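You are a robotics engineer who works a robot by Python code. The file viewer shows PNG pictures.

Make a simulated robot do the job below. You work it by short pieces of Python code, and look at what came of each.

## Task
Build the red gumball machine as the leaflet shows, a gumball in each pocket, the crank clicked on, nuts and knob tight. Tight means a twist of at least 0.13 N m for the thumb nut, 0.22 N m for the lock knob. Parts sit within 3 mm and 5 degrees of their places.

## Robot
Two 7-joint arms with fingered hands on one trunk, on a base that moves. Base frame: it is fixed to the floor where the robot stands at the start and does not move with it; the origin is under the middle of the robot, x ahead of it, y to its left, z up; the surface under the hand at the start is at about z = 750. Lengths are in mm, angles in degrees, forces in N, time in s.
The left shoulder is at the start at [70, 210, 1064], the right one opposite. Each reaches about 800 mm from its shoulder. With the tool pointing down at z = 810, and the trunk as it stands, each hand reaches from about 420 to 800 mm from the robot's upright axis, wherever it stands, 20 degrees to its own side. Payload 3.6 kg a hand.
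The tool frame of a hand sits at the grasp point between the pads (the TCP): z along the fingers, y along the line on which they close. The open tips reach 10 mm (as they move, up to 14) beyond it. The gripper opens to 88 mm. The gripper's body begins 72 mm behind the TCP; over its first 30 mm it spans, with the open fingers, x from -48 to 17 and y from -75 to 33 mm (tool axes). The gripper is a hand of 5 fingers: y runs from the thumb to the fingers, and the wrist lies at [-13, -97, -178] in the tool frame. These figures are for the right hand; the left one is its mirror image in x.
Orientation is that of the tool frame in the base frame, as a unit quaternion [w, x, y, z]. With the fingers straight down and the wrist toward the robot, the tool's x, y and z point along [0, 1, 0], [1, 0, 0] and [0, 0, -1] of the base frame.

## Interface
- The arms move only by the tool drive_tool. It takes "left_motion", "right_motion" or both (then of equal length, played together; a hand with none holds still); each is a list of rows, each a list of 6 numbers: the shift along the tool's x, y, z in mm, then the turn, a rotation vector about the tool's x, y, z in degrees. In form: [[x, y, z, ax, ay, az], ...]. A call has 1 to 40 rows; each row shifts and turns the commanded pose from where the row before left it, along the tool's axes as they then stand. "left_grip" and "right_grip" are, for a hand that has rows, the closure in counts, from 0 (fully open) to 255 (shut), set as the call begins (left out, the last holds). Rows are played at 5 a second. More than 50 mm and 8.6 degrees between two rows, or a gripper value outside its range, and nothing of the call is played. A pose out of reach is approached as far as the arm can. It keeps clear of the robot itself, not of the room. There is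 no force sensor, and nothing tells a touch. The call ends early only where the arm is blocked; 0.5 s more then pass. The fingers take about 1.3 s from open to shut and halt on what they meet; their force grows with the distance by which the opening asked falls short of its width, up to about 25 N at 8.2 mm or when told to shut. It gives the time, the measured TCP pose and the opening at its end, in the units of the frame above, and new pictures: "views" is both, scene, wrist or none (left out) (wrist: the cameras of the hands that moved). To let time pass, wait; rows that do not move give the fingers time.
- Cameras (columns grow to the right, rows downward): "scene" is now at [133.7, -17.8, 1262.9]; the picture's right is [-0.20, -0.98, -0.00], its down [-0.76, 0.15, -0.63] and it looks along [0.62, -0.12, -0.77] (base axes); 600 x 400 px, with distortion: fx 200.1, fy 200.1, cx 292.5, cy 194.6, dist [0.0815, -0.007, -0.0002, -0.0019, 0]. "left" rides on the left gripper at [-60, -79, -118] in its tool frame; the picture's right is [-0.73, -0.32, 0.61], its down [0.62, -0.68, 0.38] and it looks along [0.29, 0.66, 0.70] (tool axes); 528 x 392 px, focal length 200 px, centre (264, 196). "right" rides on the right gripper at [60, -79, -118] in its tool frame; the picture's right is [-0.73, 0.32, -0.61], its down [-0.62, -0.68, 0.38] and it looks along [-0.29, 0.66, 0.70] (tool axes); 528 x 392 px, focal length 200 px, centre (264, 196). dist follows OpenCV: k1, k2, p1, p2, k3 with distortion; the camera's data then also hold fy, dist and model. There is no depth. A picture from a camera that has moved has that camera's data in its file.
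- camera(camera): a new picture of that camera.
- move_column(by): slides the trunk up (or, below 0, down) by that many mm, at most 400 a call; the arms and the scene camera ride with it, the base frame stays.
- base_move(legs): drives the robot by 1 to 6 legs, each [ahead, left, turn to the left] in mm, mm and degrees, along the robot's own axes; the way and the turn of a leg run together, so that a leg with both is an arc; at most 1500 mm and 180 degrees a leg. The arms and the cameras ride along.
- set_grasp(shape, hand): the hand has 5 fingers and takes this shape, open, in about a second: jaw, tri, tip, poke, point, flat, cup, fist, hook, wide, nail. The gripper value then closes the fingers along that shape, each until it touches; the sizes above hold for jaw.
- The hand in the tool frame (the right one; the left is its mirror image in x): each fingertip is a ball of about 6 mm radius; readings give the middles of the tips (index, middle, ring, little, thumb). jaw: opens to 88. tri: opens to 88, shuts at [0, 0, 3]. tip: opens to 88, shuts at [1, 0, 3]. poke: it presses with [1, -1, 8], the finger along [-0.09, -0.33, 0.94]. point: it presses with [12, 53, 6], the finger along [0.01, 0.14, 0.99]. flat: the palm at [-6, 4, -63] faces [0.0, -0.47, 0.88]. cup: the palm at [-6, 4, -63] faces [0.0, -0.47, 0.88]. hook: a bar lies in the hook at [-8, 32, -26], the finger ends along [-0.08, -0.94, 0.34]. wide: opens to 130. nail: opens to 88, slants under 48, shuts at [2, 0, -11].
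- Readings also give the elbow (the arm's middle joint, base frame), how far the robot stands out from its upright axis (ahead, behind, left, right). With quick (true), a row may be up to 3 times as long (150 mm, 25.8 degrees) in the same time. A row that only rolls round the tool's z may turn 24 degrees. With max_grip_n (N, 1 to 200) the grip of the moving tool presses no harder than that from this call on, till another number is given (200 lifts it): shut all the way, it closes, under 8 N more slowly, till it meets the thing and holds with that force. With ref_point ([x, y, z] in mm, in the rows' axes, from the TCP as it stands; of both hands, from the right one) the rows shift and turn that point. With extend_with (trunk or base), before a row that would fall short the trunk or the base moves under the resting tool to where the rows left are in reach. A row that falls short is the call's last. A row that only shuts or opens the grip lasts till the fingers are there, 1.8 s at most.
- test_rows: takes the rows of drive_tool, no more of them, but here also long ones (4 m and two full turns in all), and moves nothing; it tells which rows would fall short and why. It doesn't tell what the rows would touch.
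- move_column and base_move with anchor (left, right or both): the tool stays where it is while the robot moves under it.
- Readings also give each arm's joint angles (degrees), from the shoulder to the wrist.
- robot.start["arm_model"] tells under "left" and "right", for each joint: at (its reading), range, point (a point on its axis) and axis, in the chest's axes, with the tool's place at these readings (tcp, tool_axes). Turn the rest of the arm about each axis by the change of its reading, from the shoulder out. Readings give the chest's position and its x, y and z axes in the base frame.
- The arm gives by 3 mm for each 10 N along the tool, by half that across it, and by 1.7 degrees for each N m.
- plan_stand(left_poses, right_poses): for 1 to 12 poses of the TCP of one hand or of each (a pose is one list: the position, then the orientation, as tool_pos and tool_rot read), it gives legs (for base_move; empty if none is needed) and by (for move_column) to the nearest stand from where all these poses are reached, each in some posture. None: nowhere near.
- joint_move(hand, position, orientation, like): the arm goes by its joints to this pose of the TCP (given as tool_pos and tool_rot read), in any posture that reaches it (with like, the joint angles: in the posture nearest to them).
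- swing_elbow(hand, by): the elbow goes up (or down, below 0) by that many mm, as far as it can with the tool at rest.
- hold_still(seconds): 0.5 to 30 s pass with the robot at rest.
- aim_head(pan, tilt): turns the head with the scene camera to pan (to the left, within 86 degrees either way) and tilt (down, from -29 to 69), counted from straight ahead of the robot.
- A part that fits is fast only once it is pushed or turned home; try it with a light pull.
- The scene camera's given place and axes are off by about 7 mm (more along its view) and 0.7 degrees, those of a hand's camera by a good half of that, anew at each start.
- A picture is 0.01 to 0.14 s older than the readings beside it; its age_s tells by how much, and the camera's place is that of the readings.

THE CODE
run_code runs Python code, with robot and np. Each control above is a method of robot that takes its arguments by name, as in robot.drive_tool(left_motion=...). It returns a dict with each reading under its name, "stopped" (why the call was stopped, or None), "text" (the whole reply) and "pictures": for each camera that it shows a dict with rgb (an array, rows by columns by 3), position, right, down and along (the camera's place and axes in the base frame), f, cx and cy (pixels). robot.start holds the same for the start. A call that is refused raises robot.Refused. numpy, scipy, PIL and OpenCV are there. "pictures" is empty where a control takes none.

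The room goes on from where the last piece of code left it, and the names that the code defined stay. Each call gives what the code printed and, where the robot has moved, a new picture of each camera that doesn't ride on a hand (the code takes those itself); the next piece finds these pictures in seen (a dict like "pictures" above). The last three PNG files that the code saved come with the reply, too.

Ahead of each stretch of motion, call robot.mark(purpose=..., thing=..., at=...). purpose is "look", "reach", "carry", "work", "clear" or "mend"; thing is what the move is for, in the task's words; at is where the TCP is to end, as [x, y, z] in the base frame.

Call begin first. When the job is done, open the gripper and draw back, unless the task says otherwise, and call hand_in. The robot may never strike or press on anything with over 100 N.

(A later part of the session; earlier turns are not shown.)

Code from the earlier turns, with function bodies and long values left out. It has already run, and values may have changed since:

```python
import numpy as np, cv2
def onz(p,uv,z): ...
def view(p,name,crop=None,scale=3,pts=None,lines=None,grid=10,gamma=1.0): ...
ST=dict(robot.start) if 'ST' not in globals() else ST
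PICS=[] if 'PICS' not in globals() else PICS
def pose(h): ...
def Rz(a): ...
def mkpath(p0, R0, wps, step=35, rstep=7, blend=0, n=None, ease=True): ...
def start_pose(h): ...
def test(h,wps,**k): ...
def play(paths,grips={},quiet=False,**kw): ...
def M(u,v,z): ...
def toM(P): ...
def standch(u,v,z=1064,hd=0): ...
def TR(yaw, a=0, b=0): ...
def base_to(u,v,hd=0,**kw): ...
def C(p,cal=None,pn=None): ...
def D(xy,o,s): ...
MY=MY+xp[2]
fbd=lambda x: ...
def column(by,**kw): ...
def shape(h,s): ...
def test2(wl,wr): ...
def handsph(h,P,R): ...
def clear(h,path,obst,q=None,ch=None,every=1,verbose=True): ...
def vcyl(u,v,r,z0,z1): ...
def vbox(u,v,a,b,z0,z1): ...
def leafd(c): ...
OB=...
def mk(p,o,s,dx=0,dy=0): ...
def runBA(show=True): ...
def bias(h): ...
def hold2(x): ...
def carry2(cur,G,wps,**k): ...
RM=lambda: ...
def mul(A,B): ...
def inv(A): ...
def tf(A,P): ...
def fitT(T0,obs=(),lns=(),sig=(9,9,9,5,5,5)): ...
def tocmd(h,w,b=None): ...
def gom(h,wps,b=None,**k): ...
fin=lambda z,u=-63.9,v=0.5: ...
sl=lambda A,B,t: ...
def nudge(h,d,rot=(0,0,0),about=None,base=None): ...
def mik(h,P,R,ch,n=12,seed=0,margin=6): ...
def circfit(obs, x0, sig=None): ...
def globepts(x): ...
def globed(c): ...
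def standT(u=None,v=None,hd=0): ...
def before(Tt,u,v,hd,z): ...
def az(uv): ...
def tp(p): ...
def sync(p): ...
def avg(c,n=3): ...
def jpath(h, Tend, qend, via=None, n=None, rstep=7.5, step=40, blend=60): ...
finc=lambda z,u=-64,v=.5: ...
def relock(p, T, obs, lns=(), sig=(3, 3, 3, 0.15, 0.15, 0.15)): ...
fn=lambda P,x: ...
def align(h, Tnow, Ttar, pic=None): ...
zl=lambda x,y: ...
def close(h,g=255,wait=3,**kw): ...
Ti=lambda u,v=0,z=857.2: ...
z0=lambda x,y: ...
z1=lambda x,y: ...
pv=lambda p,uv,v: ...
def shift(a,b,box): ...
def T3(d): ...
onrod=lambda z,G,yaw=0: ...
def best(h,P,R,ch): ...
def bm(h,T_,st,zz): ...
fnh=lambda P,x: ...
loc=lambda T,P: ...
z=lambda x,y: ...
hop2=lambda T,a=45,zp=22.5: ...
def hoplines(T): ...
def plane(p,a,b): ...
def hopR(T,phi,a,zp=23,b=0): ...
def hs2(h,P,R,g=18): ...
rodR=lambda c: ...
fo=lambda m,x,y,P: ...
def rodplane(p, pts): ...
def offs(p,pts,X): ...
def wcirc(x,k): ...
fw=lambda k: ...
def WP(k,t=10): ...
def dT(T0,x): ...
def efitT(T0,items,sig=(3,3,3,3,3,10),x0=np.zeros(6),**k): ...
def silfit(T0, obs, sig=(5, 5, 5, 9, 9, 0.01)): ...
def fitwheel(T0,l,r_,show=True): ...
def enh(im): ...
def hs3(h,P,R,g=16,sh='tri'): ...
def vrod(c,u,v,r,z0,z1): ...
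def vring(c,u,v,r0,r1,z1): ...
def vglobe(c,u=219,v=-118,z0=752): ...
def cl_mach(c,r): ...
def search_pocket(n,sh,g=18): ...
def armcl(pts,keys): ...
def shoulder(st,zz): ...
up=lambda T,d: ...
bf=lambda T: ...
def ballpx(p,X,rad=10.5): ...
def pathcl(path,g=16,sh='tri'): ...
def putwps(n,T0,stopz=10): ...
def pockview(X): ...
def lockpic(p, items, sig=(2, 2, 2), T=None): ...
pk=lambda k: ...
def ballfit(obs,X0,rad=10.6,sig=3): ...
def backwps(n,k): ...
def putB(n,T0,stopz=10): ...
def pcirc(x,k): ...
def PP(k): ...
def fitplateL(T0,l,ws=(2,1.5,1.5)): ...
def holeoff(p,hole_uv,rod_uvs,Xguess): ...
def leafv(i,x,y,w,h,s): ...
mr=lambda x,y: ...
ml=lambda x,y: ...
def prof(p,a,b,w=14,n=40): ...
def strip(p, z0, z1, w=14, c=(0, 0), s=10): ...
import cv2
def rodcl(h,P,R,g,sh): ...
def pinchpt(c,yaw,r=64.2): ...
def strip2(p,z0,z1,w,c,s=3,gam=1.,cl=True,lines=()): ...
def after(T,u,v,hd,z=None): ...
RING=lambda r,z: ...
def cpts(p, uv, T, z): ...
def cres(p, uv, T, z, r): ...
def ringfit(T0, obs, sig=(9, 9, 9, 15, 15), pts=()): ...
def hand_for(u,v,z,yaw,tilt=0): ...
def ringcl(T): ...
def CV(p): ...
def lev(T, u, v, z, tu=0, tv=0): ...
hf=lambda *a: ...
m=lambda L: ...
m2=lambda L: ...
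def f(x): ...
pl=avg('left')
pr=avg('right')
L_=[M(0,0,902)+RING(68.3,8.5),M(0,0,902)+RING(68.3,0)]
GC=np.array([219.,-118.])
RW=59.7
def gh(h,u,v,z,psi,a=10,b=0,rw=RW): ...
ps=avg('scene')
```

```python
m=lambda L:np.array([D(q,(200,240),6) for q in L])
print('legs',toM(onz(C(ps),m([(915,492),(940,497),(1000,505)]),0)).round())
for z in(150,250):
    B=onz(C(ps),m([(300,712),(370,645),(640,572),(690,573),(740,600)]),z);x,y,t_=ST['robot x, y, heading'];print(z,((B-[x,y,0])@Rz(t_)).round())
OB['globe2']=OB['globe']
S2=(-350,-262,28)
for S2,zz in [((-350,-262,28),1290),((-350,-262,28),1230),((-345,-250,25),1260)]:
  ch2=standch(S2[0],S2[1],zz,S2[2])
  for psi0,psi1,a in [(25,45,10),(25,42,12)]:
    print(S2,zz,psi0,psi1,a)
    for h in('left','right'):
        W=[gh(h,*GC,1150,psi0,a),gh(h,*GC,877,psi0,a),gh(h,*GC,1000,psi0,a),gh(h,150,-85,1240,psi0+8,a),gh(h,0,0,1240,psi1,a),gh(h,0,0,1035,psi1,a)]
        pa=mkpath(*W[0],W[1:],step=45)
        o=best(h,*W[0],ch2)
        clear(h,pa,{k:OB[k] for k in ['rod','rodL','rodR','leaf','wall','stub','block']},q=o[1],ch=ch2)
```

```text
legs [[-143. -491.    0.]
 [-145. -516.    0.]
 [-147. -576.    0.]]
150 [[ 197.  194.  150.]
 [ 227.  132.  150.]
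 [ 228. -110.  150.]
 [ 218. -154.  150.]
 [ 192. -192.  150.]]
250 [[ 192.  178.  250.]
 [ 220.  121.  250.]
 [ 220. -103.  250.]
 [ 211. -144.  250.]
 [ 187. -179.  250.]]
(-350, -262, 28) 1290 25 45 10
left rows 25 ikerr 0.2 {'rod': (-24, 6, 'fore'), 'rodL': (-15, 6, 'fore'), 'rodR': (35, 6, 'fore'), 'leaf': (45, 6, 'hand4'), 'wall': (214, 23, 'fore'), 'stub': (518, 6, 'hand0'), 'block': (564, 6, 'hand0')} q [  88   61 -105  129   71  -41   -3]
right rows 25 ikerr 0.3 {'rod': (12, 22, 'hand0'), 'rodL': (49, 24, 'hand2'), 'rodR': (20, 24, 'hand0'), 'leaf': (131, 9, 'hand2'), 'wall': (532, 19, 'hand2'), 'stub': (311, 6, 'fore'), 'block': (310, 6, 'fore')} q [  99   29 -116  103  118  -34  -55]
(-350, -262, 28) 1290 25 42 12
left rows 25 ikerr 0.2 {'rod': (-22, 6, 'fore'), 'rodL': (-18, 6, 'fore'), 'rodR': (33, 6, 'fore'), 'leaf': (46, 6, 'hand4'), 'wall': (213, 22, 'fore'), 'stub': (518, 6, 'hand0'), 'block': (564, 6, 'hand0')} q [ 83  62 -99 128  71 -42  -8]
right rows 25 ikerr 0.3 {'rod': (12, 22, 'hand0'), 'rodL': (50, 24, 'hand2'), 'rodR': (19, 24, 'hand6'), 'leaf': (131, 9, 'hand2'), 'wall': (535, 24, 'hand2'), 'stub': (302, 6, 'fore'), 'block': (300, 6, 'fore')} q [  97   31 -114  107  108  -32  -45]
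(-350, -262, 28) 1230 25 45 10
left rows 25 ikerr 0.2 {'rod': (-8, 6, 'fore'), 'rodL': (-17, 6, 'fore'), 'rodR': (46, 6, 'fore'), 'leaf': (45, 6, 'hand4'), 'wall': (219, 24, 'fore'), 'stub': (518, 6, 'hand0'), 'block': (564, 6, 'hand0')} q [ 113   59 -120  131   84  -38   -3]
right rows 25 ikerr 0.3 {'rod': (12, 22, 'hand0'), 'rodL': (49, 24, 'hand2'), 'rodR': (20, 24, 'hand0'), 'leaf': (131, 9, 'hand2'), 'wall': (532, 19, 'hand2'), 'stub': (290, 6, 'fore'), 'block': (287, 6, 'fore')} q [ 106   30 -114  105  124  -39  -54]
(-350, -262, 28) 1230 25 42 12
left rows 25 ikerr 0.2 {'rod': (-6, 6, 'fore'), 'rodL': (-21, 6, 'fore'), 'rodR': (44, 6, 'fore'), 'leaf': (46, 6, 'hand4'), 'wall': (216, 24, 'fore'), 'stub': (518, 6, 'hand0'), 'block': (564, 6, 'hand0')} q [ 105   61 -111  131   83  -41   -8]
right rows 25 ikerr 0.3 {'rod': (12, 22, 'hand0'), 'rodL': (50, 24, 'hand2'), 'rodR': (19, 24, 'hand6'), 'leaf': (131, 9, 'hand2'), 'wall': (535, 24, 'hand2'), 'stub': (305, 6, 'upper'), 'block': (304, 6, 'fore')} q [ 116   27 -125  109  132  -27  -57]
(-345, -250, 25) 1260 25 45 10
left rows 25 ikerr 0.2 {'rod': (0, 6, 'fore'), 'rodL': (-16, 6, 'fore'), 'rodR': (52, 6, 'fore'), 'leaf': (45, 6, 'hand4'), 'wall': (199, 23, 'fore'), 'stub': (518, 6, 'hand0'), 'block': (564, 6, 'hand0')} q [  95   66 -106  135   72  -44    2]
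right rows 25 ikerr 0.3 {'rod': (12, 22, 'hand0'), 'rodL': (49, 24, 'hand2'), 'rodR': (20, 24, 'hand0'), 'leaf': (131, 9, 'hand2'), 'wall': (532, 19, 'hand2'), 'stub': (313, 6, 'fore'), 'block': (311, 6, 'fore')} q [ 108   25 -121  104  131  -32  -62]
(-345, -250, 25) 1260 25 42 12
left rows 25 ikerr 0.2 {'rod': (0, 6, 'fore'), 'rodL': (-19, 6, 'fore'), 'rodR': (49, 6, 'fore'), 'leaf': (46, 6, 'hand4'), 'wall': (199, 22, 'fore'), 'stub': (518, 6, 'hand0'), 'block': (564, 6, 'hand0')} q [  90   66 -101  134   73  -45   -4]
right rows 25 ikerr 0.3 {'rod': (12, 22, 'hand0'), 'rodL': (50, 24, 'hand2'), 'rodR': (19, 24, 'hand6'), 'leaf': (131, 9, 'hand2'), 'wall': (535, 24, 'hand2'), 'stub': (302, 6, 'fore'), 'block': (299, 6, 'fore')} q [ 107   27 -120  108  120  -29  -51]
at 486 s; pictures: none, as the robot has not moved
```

```python
for S,zz in [((-350,-90,5),1290),((-350,-130,10),1290),((-350,-170,15),1290),((-350,-130,20),1290),((-350,-170,10),1230),((-370,-110,10),1260)]:
  ch2=standch(S[0],S[1],zz,S[2])
  for psi0,a in [(10,10),(0,10)]:
    print(S,zz,psi0,a)
    for h in('left','right'):
        W=[gh(h,*GC,1150,psi0,a),gh(h,*GC,877,psi0,a)]
        pa=mkpath(*W[0],W[1:],step=45)
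        o=best(h,*W[0],ch2)
        clear(h,pa,{k:OB[k] for k in (['rod','rodL','rodR','leaf','wall'] if h=='left' else ['stub','block'])},q=o[1],ch=ch2)
```

```text
(-350, -90, 5) 1290 10 10
left rows 8 ikerr 0.2 {'rod': (75, 7, 'fore'), 'rodL': (46, 7, 'fore'), 'rodR': (106, 7, 'hand12'), 'leaf': (23, 7, 'hand4'), 'wall': (225, 1, 'fore')} q [ 64  17 -92  64  92 -37 -51]
right rows 8 ikerr 0.2 {'stub': (306, 7, 'fore'), 'block': (319, 7, 'fore')} q [  73   31 -107   60  134  -43  -96]
(-350, -90, 5) 1290 0 10
left rows 8 ikerr 0.2 {'rod': (78, 7, 'fore'), 'rodL': (54, 7, 'fore'), 'rodR': (126, 7, 'fore'), 'leaf': (11, 7, 'hand10'), 'wall': (239, 0, 'fore')} q [ 66  12 -95  53 111 -42 -74]
right rows 8 ikerr 0.2 {'stub': (278, 7, 'fore'), 'block': (290, 7, 'fore')} q [ 66  37 -96  71 113 -37 -74]
(-350, -130, 10) 1290 10 10
left rows 8 ikerr 0.2 {'rod': (57, 7, 'fore'), 'rodL': (31, 7, 'fore'), 'rodR': (105, 7, 'fore'), 'leaf': (23, 7, 'hand4'), 'wall': (249, 0, 'fore')} q [ 65  14 -92  59 100 -39 -61]
right rows 8 ikerr 0.2 {'stub': (290, 7, 'fore'), 'block': (298, 7, 'fore')} q [  70   35 -102   66  124  -40  -86]
(-350, -130, 10) 1290 0 10
left rows 8 ikerr 0.2 {'rod': (54, 7, 'fore'), 'rodL': (37, 7, 'fore'), 'rodR': (109, 7, 'fore'), 'leaf': (11, 7, 'hand10'), 'wall': (268, 0, 'fore')} q [ 68   8 -99  46 120 -45 -85]
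right rows 8 ikerr 0.2 {'stub': (268, 7, 'fore'), 'block': (274, 7, 'fore')} q [ 65  40 -94  76 105 -35 -64]
(-350, -170, 15) 1290 10 10
left rows 8 ikerr 0.2 {'rod': (37, 7, 'fore'), 'rodL': (16, 7, 'fore'), 'rodR': (90, 7, 'fore'), 'leaf': (23, 7, 'hand4'), 'wall': (279, 0, 'fore')} q [ 66   9 -94  51 109 -42 -73]
right rows 8 ikerr 0.2 {'stub': (280, 7, 'fore'), 'block': (283, 7, 'fore')} q [ 67  39 -98  71 117 -37 -78]
(-350, -170, 15) 1290 0 10
left rows 8 ikerr 0.2 {'rod': (24, 7, 'fore'), 'rodL': (21, 7, 'fore'), 'rodR': (85, 7, 'fore'), 'leaf': (11, 7, 'hand10'), 'wall': (307, 1, 'fore')} q [  70    1 -107   34  135  -50  -97]
right rows 8 ikerr 0.2 {'stub': (263, 7, 'fore'), 'block': (264, 7, 'fore')} q [ 63  42 -93  79  98 -32 -54]
(-350, -130, 20) 1290 10 10
left rows 8 ikerr 0.3 {'rod': (28, 7, 'fore'), 'rodL': (10, 7, 'fore'), 'rodR': (82, 7, 'fore'), 'leaf': (23, 7, 'hand4'), 'wall': (281, 1, 'fore')} q [ 65  -6 -94  37 110 -45 -76]
right rows 8 ikerr 0.2 {'stub': (304, 7, 'fore'), 'block': (310, 7, 'fore')} q [  70   51 -104   78  126  -34  -85]
(-350, -130, 20) 1290 0 10
left rows 8 ikerr 6.6 {'rod': (-10, 7, 'fore'), 'rodL': (6, 7, 'fore'), 'rodR': (55, 7, 'fore'), 'leaf': (11, 7, 'hand10'), 'wall': (307, 1, 'fore')} q [  65  -16  -95   15  122  -56 -100]
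right rows 8 ikerr 0.2 {'stub': (285, 7, 'fore'), 'block': (290, 7, 'fore')} q [ 64  55 -97  85 105 -28 -61]
(-350, -170, 10) 1230 10 10
left rows 8 ikerr 0.2 {'rod': (60, 7, 'fore'), 'rodL': (34, 7, 'fore'), 'rodR': (106, 7, 'hand12'), 'leaf': (23, 7, 'hand4'), 'wall': (268, 2, 'fore')} q [  78   22 -105   70  113  -37  -61]
right rows 8 ikerr 0.2 {'stub': (277, 7, 'fore'), 'block': (280, 7, 'fore')} q [  83   33 -113   73  129  -37  -77]
(-350, -170, 10) 1230 0 10
left rows 8 ikerr 0.2 {'rod': (60, 7, 'fore'), 'rodL': (36, 7, 'fore'), 'rodR': (112, 7, 'fore'), 'leaf': (11, 7, 'hand10'), 'wall': (286, 2, 'fore')} q [  78   17 -104   59  125  -46  -81]
right rows 8 ikerr 0.2 {'stub': (254, 7, 'fore'), 'block': (254, 7, 'fore')} q [  78   38 -105   82  106  -33  -52]
(-370, -110, 10) 1260 10 10
left rows 8 ikerr 0.2 {'rod': (56, 7, 'fore'), 'rodL': (28, 7, 'fore'), 'rodR': (103, 7, 'fore'), 'leaf': (23, 7, 'hand4'), 'wall': (258, 1, 'fore')} q [ 70   9 -97  54 107 -40 -62]
right rows 8 ikerr 0.2 {'stub': (305, 7, 'fore'), 'block': (317, 7, 'fore')} q [  80   35 -115   64  141  -40  -95]
(-370, -110, 10) 1260 0 10
left rows 8 ikerr 0.2 {'rod': (47, 7, 'fore'), 'rodL': (31, 7, 'fore'), 'rodR': (104, 7, 'fore'), 'leaf': (11, 7, 'hand10'), 'wall': (286, 1, 'fore')} q [  75    2 -109   39  135  -46  -88]
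right rows 8 ikerr 0.2 {'stub': (276, 7, 'fore'), 'block': (286, 7, 'fore')} q [  74   41 -103   74  118  -35  -71]
at 486 s; pictures: none, as the robot has not moved
```

```python
S2=(-345,-90,3);PSI0=15;AG=12
zc=ST['chest position'][2]
HL=before(gh('left',*GC,1160,PSI0,AG),*S2,zc);HR=before(gh('right',*GC,1130,PSI0,AG,rw=110),*S2,zc)
print(toM(HL[0]),toM(HR[0]))
l0=start_pose('left');r0=start_pose('right')
wl=[(l0[0]+Rz(MY)@[-12,3,45],l0[1]),(M(-80,15,1150),sl(l0[1],HL[1],.35)),HL]
pal=mkpath(*l0,wl,blend=35);par=[r0]*3+mkpath(*r0,[HR],n=len(pal)-3)
print(len(pal),len(par),test('left',wl),test('right',[HR]))
print([min(float(v[0]) for v in rodcl('left',P,R,17,'tip').values()) for P,R in pal])
clear('left',pal,{k:OB[k] for k in ['rod','rodL','leaf','wall']});clear('right',par,{k:OB[k] for k in ['rod','rodR','stub','block']})
def handcl(Tl,Tr_,gl=16,gr=16,sl_='tri',sr='tri'):
    a,ra=hs3('left',*Tl,gl,sl_);b,rb=hs3('right',*Tr_,gr,sr)
    return round(float((np.linalg.norm(a[:,None]-b[None],axis=2)-ra[:,None]-rb[None]).min()),1)
print([handcl(a,b,17,21,'tip') for a,b in zip(pal,par)],handcl(HL,HR,50,21))
```

```text
[  39.39  -10.81 1160.  ] [ 116.3  -162.09 1130.  ]
14 14 every row is in reach
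left fingertips at the last pose, as now bent (base frame): [[426.0, -45.0, 1170.0], [423.0, -25.0, 1202.0], [434.0, -19.0, 1211.0], [441.0, -16.0, 1218.0], [417.0, -12.0, 1172.0]] every row is in reach
right fingertips at the last pose, as now bent (base frame): [[461.0, -171.0, 1125.0], [475.0, -167.0, 1128.0], [486.0, -192.0, 1181.0], [493.0, -191.0, 1188.0], [480.0, -210.0, 1128.0]]
[27.5, 33.9, 37.9, 39.9, 41.9, 48.1, 55.7, 54.2, 45.4, 39.3, 40.8, 40.8, 47.6, 51.5]
left rows 14 ikerr 0.2 {'rod': (17, 0, 'hand0'), 'rodL': (21, 0, 'hand2'), 'leaf': (219, 0, 'hand0'), 'wall': (197, 7, 'fore')} q [ 112   27 -112   93  112  -40  -23]
right rows 14 ikerr 0.2 {'rod': (127, 5, 'hand1'), 'rodR': (82, 5, 'hand0'), 'stub': (305, 2, 'fore'), 'block': (283, 2, 'fore')} q [ 82  41 -72  74 112 -78 -75]
[108.4, 108.1, 118.4, 127.0, 130.6, 139.7, 144.6, 142.9, 134.2, 125.0, 116.9, 109.4, 101.7, 98.6] 67.3
at 486 s; pictures: scene
```

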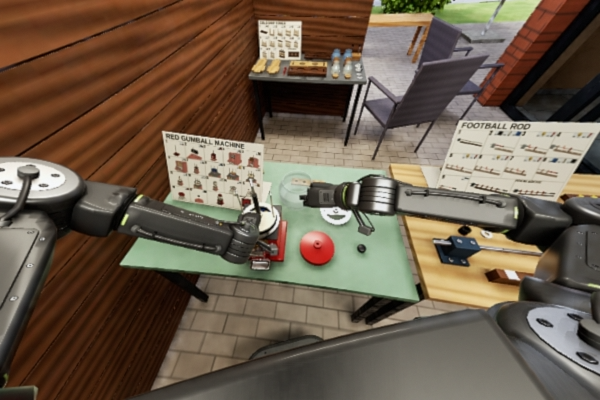

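```python
robot.mark(purpose='reach',thing='globe',at=[float(x) for x in gh('left',*GC,877,PSI0,AG)[0]])
r_=play({'left':pal,'right':par})
shape('left','tri')
r_=base_to(*S2)
print(toM(pose('left')[0]),toM(pose('right')[0]))
pl=avg('left');pr=avg('right');ps=avg('scene')
GL=[M(*GC,0)+RING(61.5,882),M(*GC,0)+RING(61.5,752)]
view(CV(pl),'c.png',scale=3,lines=GL);view(CV(pr),'b.png',scale=3,lines=GL)
```

```text
left pos [ 425.3  -28.1 1160.2] gap 20.3 q [111.9, 27.7, -110.9, 94.3, 110.2, -40.1, -21.7] elb [190.1, 284.1, 1386.4] chestz 1290.1 t 489.7
   meas-cmd [-0.63 -0.7   0.2 ] rot [-0.12  0.16 -0.01]
right pos [ 472.5 -190.9 1129.4] gap 28.1 q [82.7, 41.7, -74.3, 75.2, 113.2, -76.2, -75.2] elb [225.3, -438.5, 1267.2] chestz 1290.1 t 489.7
   meas-cmd [-1.06 -0.62 -0.6 ] rot [-0.09  0.05 -0.13]
left tri [[-6.4, 47.3, 3.2], [7.9, 44.1, 4.5], [21.3, -5.8, -47.1], [30.0, -7.3, -51.5], [-0.9, -48.9, 1.7]] 84.1
base at [-349.42  -87.18    0.  ] 2.948997960224381 None [635.0, 267.0, 401.0, 464.0]
[ 202.75  -62.11 1161.1 ] [ 248.07 -224.13 1129.3 ]
at 493 s; pictures: scene, c.png, b.png
```

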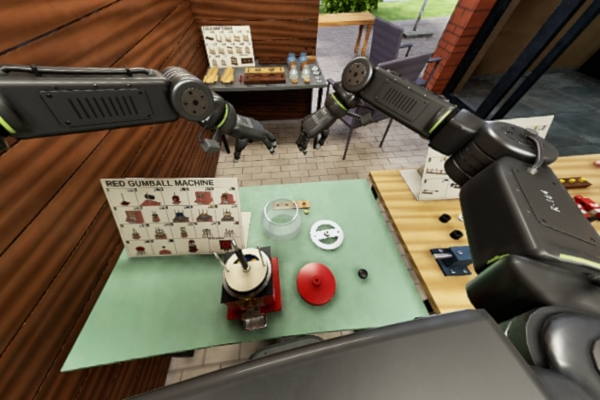

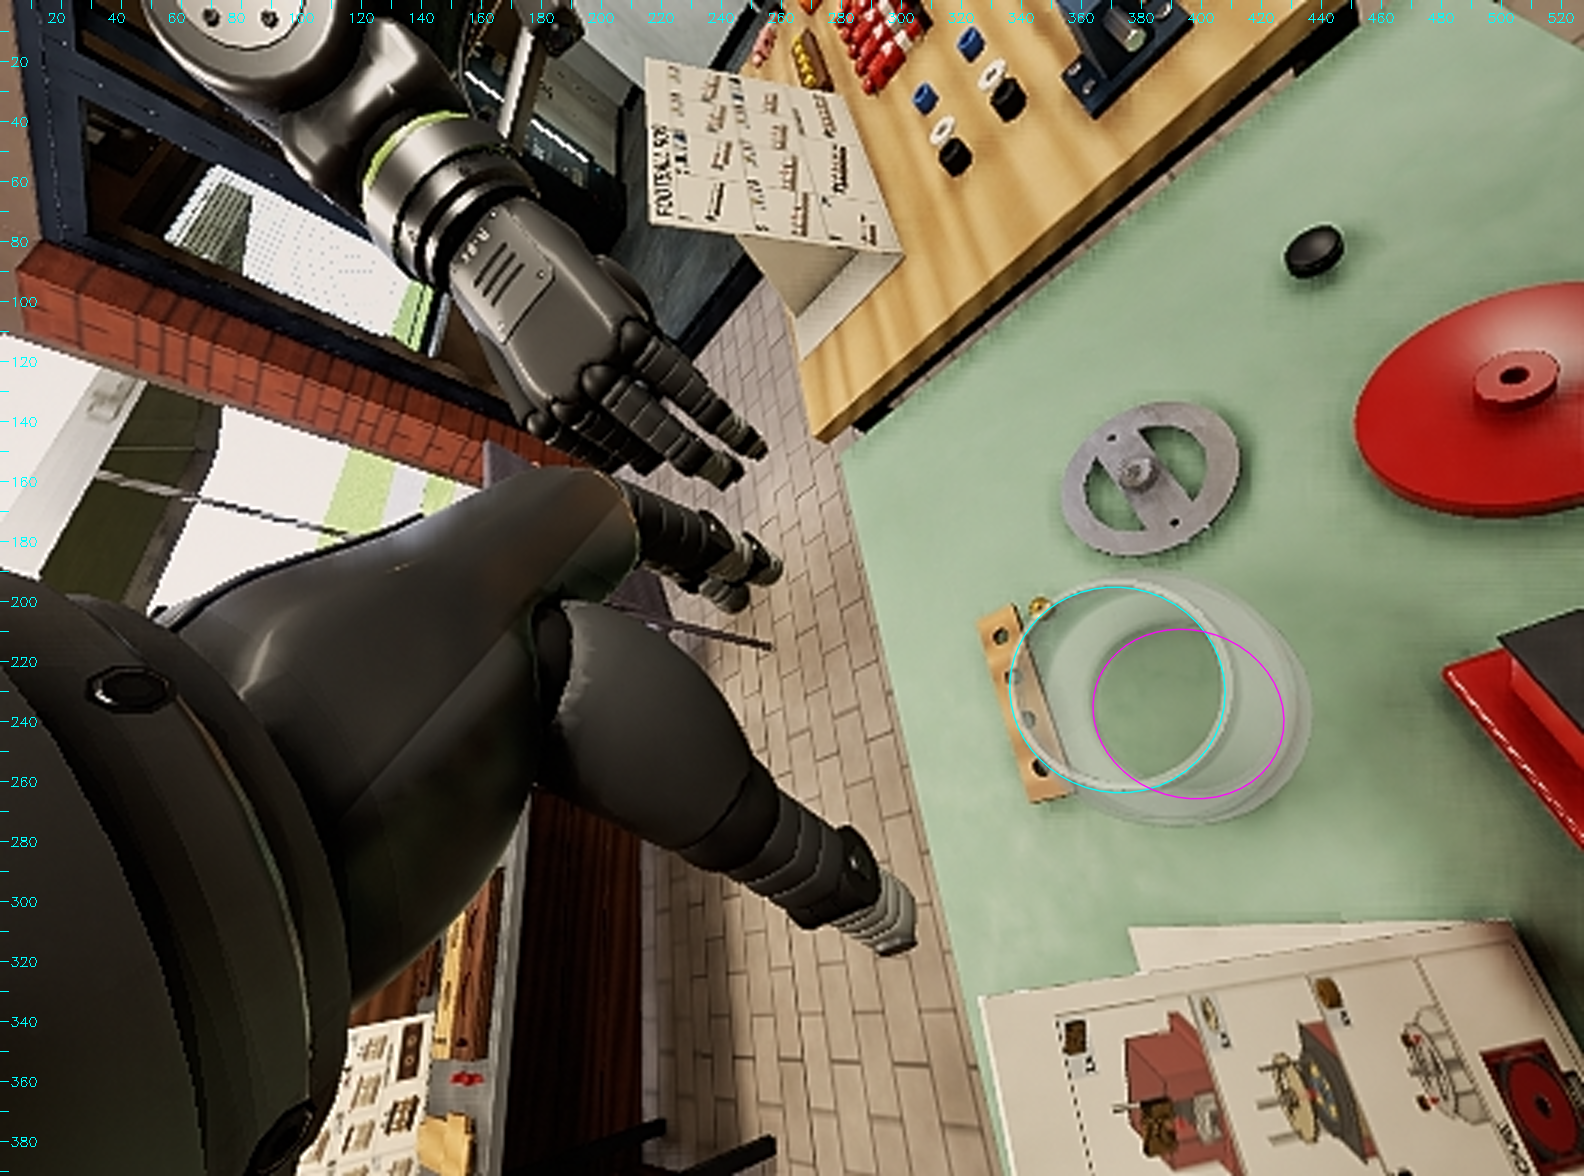

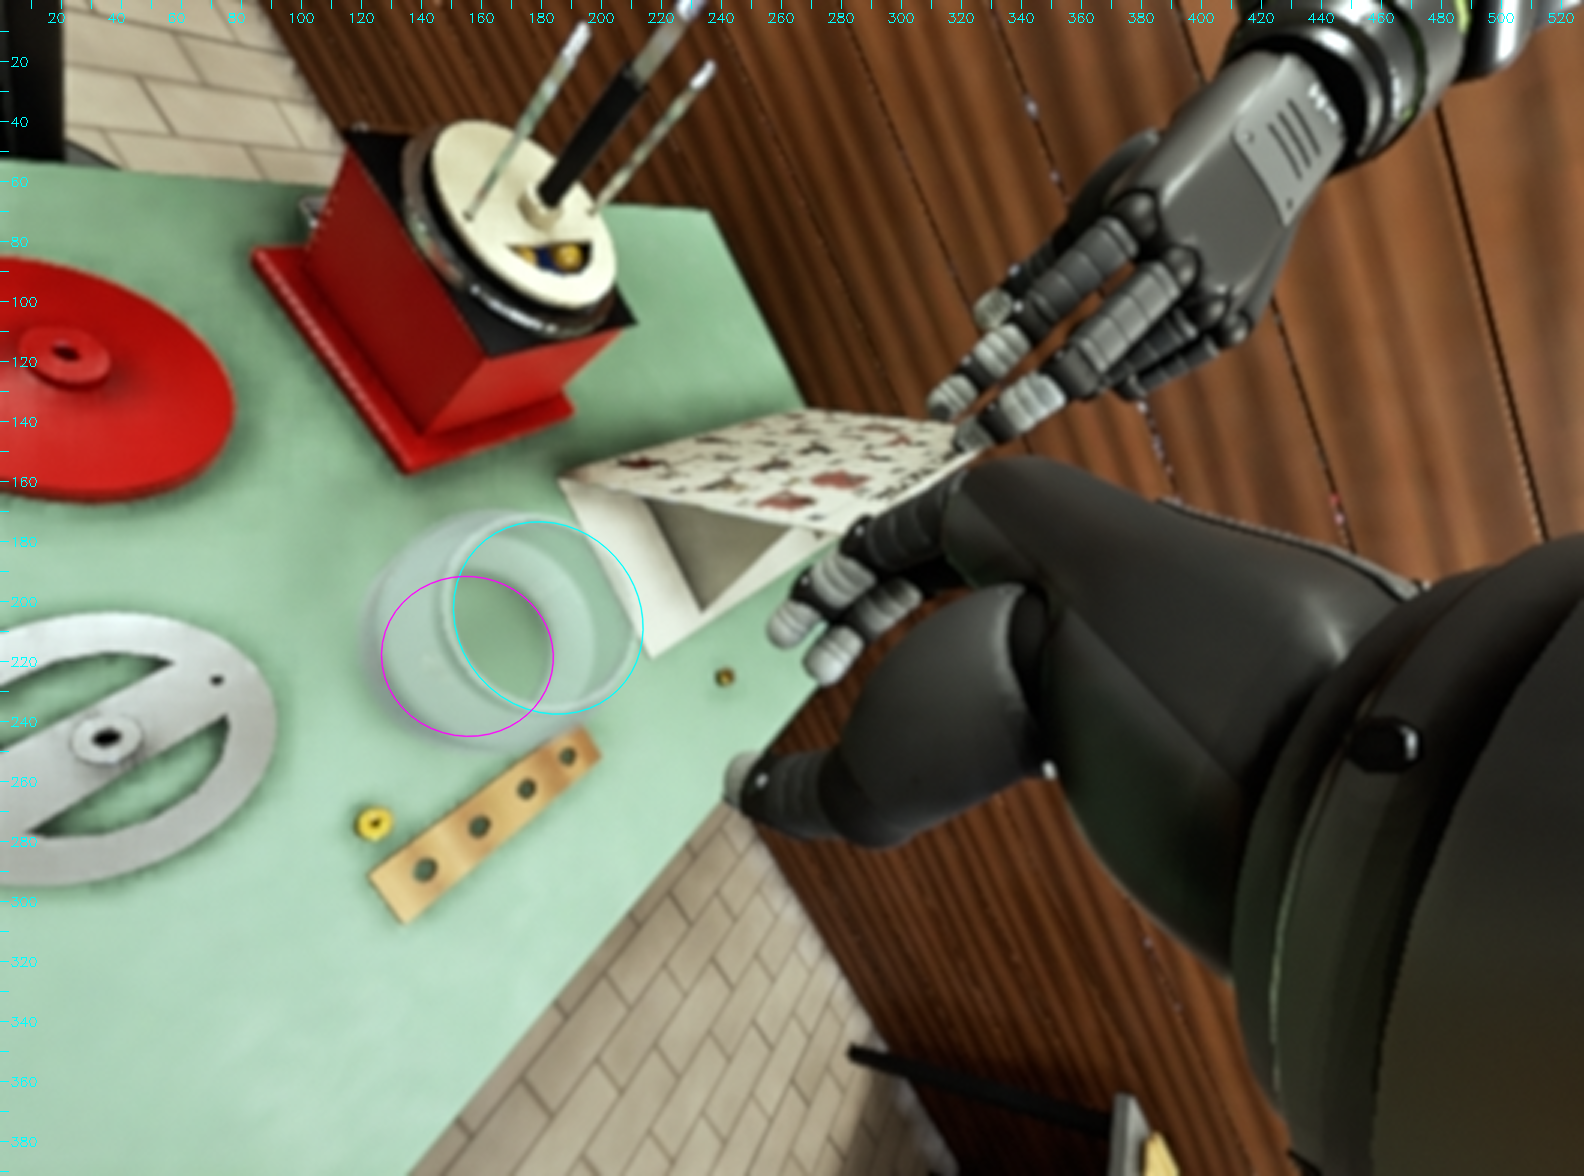

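```python
plG,prG,psG=pl,pr,ps
def enh(p):
    q=CV(p);lab=cv2.cvtColor(q['rgb'],cv2.COLOR_RGB2LAB);lab[...,0]=cv2.createCLAHE(4,(8,8)).apply(lab[...,0]);q['rgb']=cv2.cvtColor(lab,cv2.COLOR_LAB2RGB);return q
view(enh(pl),'c.png',crop=(325,180,445,285),scale=10);view(enh(pr),'b.png',crop=(110,160,230,260),scale=10)
```

```text
at 493 s; pictures: c.png, b.png
```

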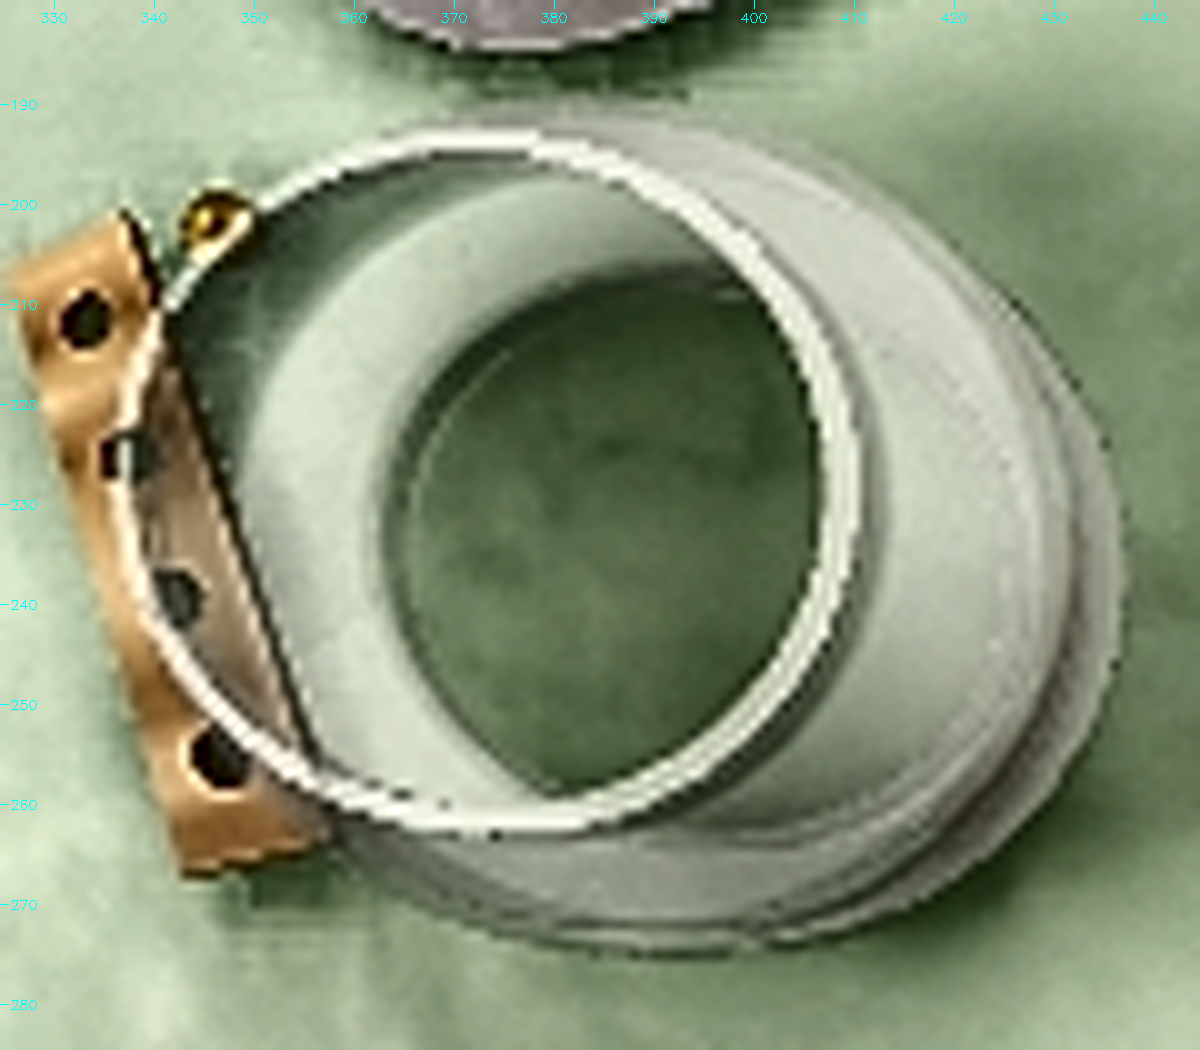

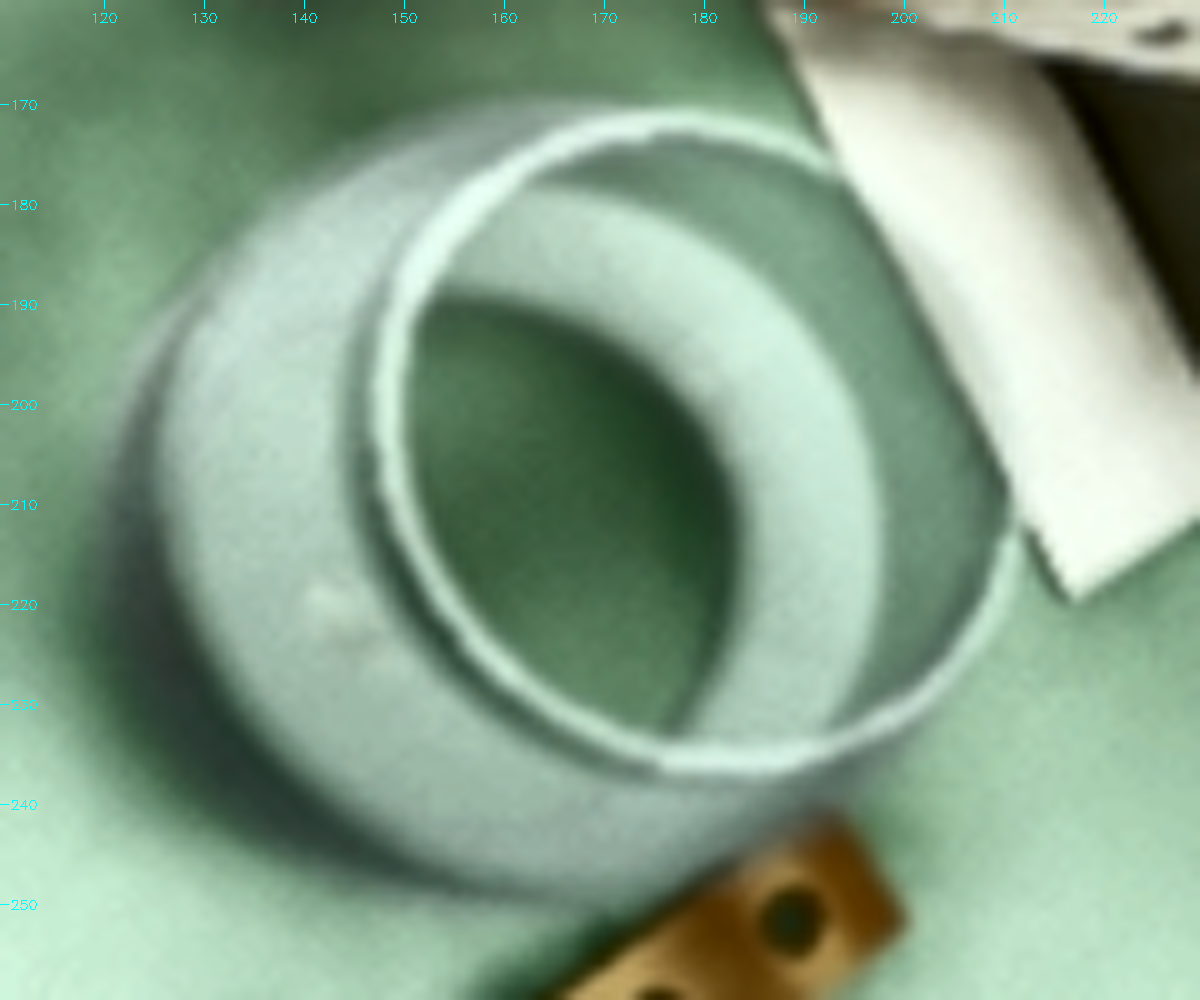

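```python
m=lambda L:[D(q,(325,180),10) for q in L];m2=lambda L:[D(q,(110,160),10) for q in L]
uL=m([(480,139),(600,163),(720,228),(805,340),(843,480),(815,625),(725,745),(600,812),(480,822),(340,795),(215,708),(140,590),(122,500),(140,375),(300,185),(390,150)])
uR=m2([(670,124),(800,158),(540,158),(440,240),(393,360),(395,480),(440,600),(520,690),(630,750),(740,761),(850,738),(940,678),(1005,570)])
x=circfit([(pl,uL),(pr,uR)],[219,-118,882,60]);circfit([(pl,uL)],[219,-118,882,60],[99,99,.01,99]);circfit([(pr,uR)],[219,-118,882,60],[99,99,.01,99])
```

```text
circ [ 215.38 -120.03  882.4    61.13] res [ 0.02 -0.35 -0.2  -0.46 -0.28 -0.08  0.21  0.4   0.07  0.52  0.65  0.84  0.67  0.29  0.05  0.01  0.36 -0.58  0.19  0.41  0.13  0.07  0.28  0.21  0.02 -0.72
 -0.9  -0.89 -0.89]
circ [ 216.52 -120.03  882.     61.57] res [ 0.15 -0.11  0.11 -0.14 -0.03  0.03  0.14  0.15 -0.33 -0.03  0.01  0.2   0.07 -0.19 -0.07  0.03]
circ [ 214.33 -120.72  882.     60.52] res [ 0.4  -0.27 -0.02  0.07 -0.25 -0.25  0.11  0.24  0.29 -0.23 -0.18 -0.    0.09]
at 493 s; pictures: none, as the robot has not moved
```

```python
GC=np.array([215.4,-120.2]);RW=61.1
wl=[gh('left',*GC,902,PSI0,AG,rw=RW)];wr=[gh('right',*GC,1000,PSI0,AG,rw=RW+8),gh('right',*GC,902,PSI0,AG,rw=RW)]
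pal=mkpath(*start_pose('left'),wl,n=11);par=mkpath(*start_pose('right'),wr,n=11,blend=40)
print(len(pal),len(par),test2([wl[0],gh('left',*GC,876,PSI0,AG,rw=RW)],[wr[1],gh('right',*GC,876,PSI0,AG,rw=RW)]))
clear('left',pal+[gh('left',*GC,876,PSI0,AG,rw=RW)],{k:OB[k] for k in ['rod','rodL','rodR','leaf','wall']});clear('right',par,{k:OB[k] for k in ['stub','block']})
print([handcl(a,b,max(17,50-8*i),18) for i,(a,b) in enumerate(zip(pal,par))])
```

```text
11 11 every row is in reach
left fingertips at the last pose, as now bent (base frame): [[570.0, -156.0, 872.0], [584.0, -156.0, 875.0], [583.0, -100.0, 927.0], [590.0, -98.0, 934.0], [569.0, -56.0, 875.0]]
right fingertips at the last pose, as now bent (base frame): [[575.0, -207.0, 871.0], [589.0, -206.0, 875.0], [594.0, -233.0, 927.0], [602.0, -233.0, 934.0], [585.0, -250.0, 874.0]]
left rows 12 ikerr 0.3 {'rod': (73, 11, 'fore'), 'rodL': (62, 11, 'fore'), 'rodR': (85, 11, 'hand12'), 'leaf': (33, 11, 'hand4'), 'wall': (222, 0, 'fore')} q [  83   17 -126   77   91  -13  -20]
right rows 11 ikerr 0.1 {'stub': (266, 10, 'fore'), 'block': (280, 10, 'fore')} q [ 62  32 -80  64 107 -56 -89]
[63.8, 66.7, 67.8, 68.0, 68.0, 62.6, 58.1, 55.4, 53.2, 51.7, 51.2]
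at 493 s; pictures: scene
```

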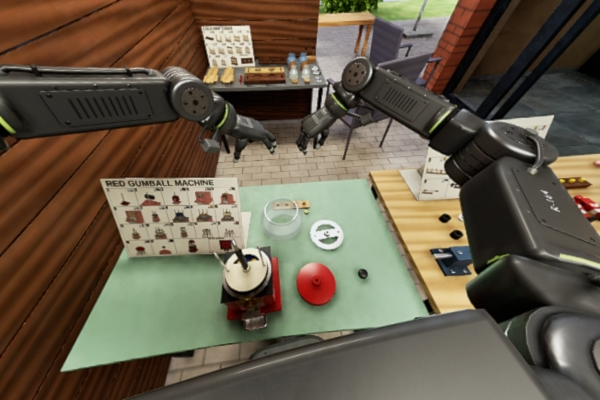

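```python
r_=play({'left':pal,'right':par},{'left':192,'right':192})
pl=avg('left');pr=avg('right')
GL=[M(*GC,0)+RING(RW,882.4)]
view(enh(pl),'c.png',crop=(200,100,400,310),scale=5,lines=GL);view(enh(pr),'b.png',crop=(130,100,330,310),scale=5,lines=GL)
def tipsM(h):
    T=pose(h);return np.array([toM(T[0]+T[1]@np.array(ST[h+'_fingertips'][i])) for i in(0,1,4)])
for h in('left','right'):
    t=tipsM(h);print(h,np.hypot(*(t[:,:2]-GC).T).round(1),t[:,2].round(1))
print(toM(np.array(ST['left_elbow'])))
```

```text
left pos [ 573.5 -105.9  903. ] gap 21.9 q [84.6, 20.0, -122.6, 81.5, 88.5, -16.5, -17.9] elb [431.7, 204.3, 1243.5] chestz 1290.2 t 496.1
   meas-cmd [-0.56  0.6   1.  ] rot [-0.11  0.16 -0.1 ]
right pos [ 584.  -228.   903.2] gap 22.4 q [62.0, 32.0, -80.2, 65.0, 107.6, -55.6, -88.7] elb [299.3, -421.1, 1164.3] chestz 1290.2 t 496.1
   meas-cmd [0.67 0.35 1.2 ] rot [ 0.03 -0.17 -0.2 ]
left [45.4 45.3 79. ] [898.4 901.6 899.8]
right [44.5 43.7 78.3] [899.3 901.4 901.6]
[   2.25  217.96 1243.5 ]
at 496 s; pictures: scene, c.png, b.png
```

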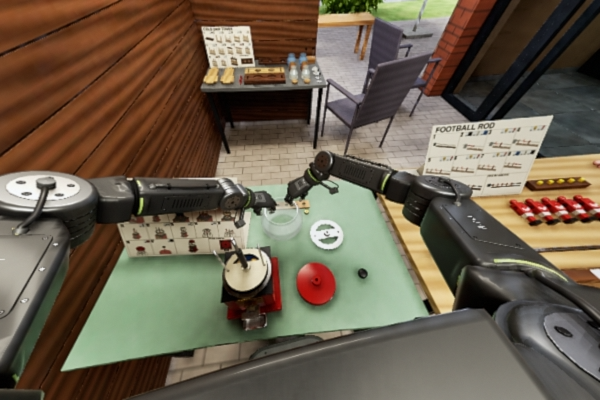

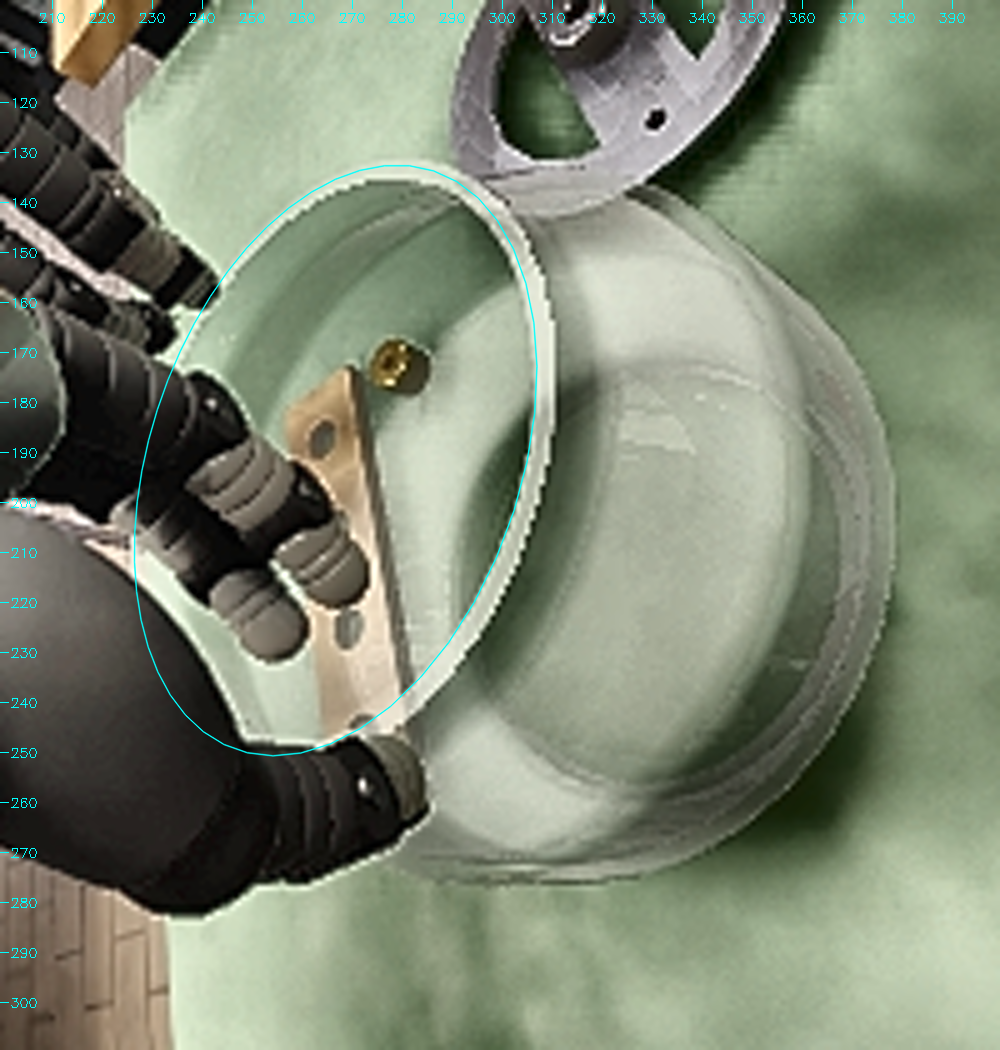

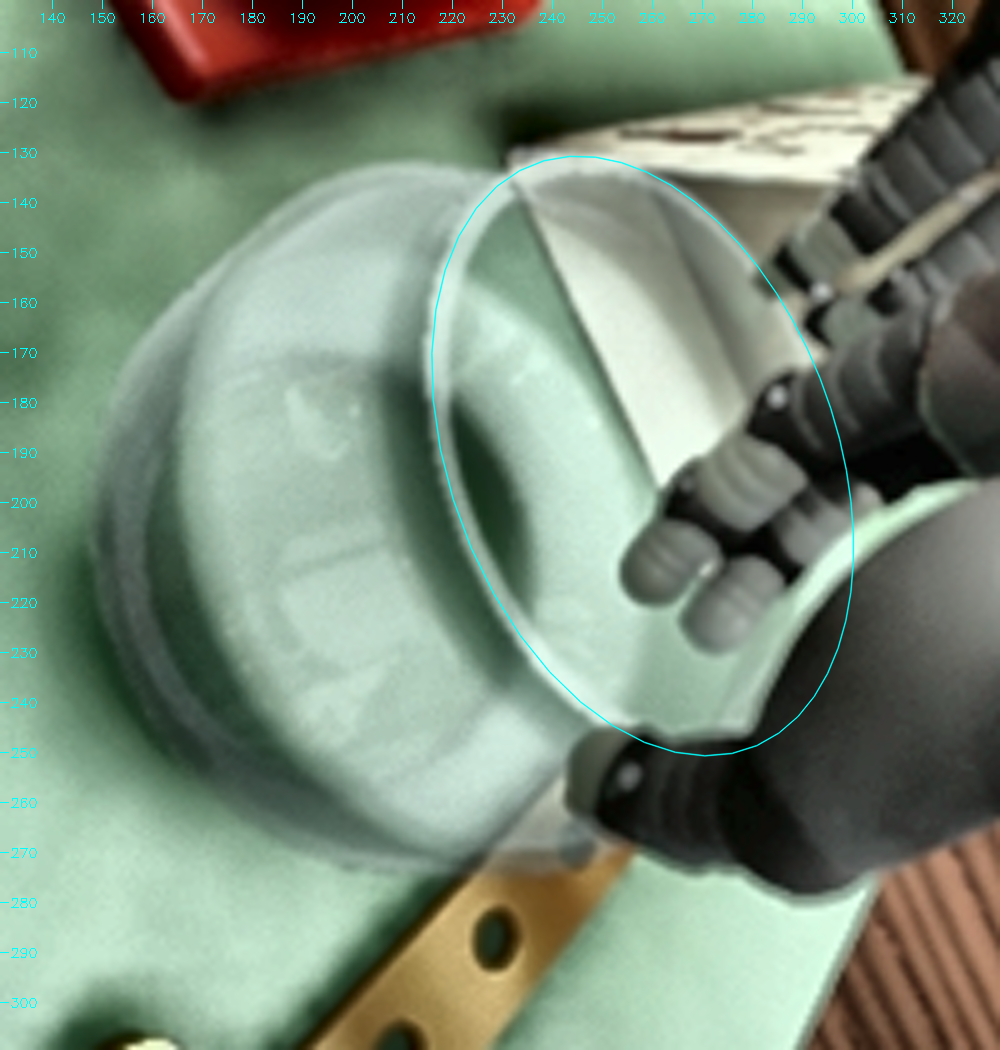

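```python
TL=gh('left',*GC,875.5,PSI0,AG,rw=RW-0.3);TRr=gh('right',*GC,875.5,PSI0,AG,rw=RW+0.5)
r_=play({'left':mkpath(*start_pose('left'),[TL],n=4),'right':mkpath(*start_pose('right'),[TRr],n=4)})
for h in('left','right'):
    t=tipsM(h);print(h,np.hypot(*(t[:,:2]-GC).T).round(1),t[:,2].round(1))
r_=play({'left':[TL]*4,'right':[TRr]*4},{'left':255,'right':255},max_grip_n=15)
for h in('left','right'):
    t=tipsM(h);print(h,np.hypot(*(t[:,:2]-GC).T).round(1),t[:,2].round(1),ST[h+'_fingertips'])
pl=avg('left');pr=avg('right');plG0,prG0=pl,pr
view(enh(pl),'c.png',crop=(200,100,400,310),scale=5,lines=GL);view(enh(pr),'b.png',crop=(130,100,330,310),scale=5,lines=GL)
```

```text
left pos [ 572.8 -106.5  875.1] gap 21.9 q [80.5, 18.7, -121.9, 77.5, 89.2, -15.3, -21.1] elb [428.2, 197.0, 1226.1] chestz 1290.2 t 497.2
   meas-cmd [-1.28  0.3  -0.4 ] rot [-0.11  0.16 -0.1 ]
right pos [ 583.  -227.6  877.5] gap 22.4 q [59.4, 29.4, -79.3, 59.8, 107.8, -55.0, -92.9] elb [299.7, -410.7, 1156.2] chestz 1290.2 t 497.2
   meas-cmd [-0.37  1.25  2.  ] rot [ 0.03 -0.17 -0.2 ]
left [45.  44.5 78.4] [870.9 874.2 872.4]
right [45.3 44.1 78.9] [873.8 875.9 876. ]
left pos [ 572.7 -106.8  875.1] gap 0.1 q [80.5, 18.7, -121.9, 77.5, 89.2, -15.3, -21.2] elb [428.2, 197.0, 1226.1] chestz 1290.2 t 499.6
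   meas-cmd [-1.38 -0.   -0.4 ] rot [-0.1   0.16 -0.21]
right pos [ 582.8 -227.8  877. ] gap 0.1 q [59.3, 29.4, -79.2, 59.6, 107.8, -55.0, -93.1] elb [302.1, -408.6, 1150.6] chestz 1290.2 t 499.6
   meas-cmd [-0.57  1.05  1.5 ] rot [ 0.15 -0.17 -0.19]
left [55.6 55.3 66.2] [870.7 873.  871.3] [[-7.1, 5.9, 3.0], [7.7, 6.0, 3.8], [21.4, -5.8, -51.5], [30.2, -6.6, -56.4], [0.0, -5.3, 3.9]]
right [56.1 55.3 66.6] [872.1 876.3 875.3] [[6.1, 4.7, 3.7], [-6.7, 5.6, 2.2], [-21.2, -5.6, -53.5], [-29.8, -5.6, -56.8], [0.1, -6.1, 1.7]]
at 500 s; pictures: scene, c.png, b.png
```

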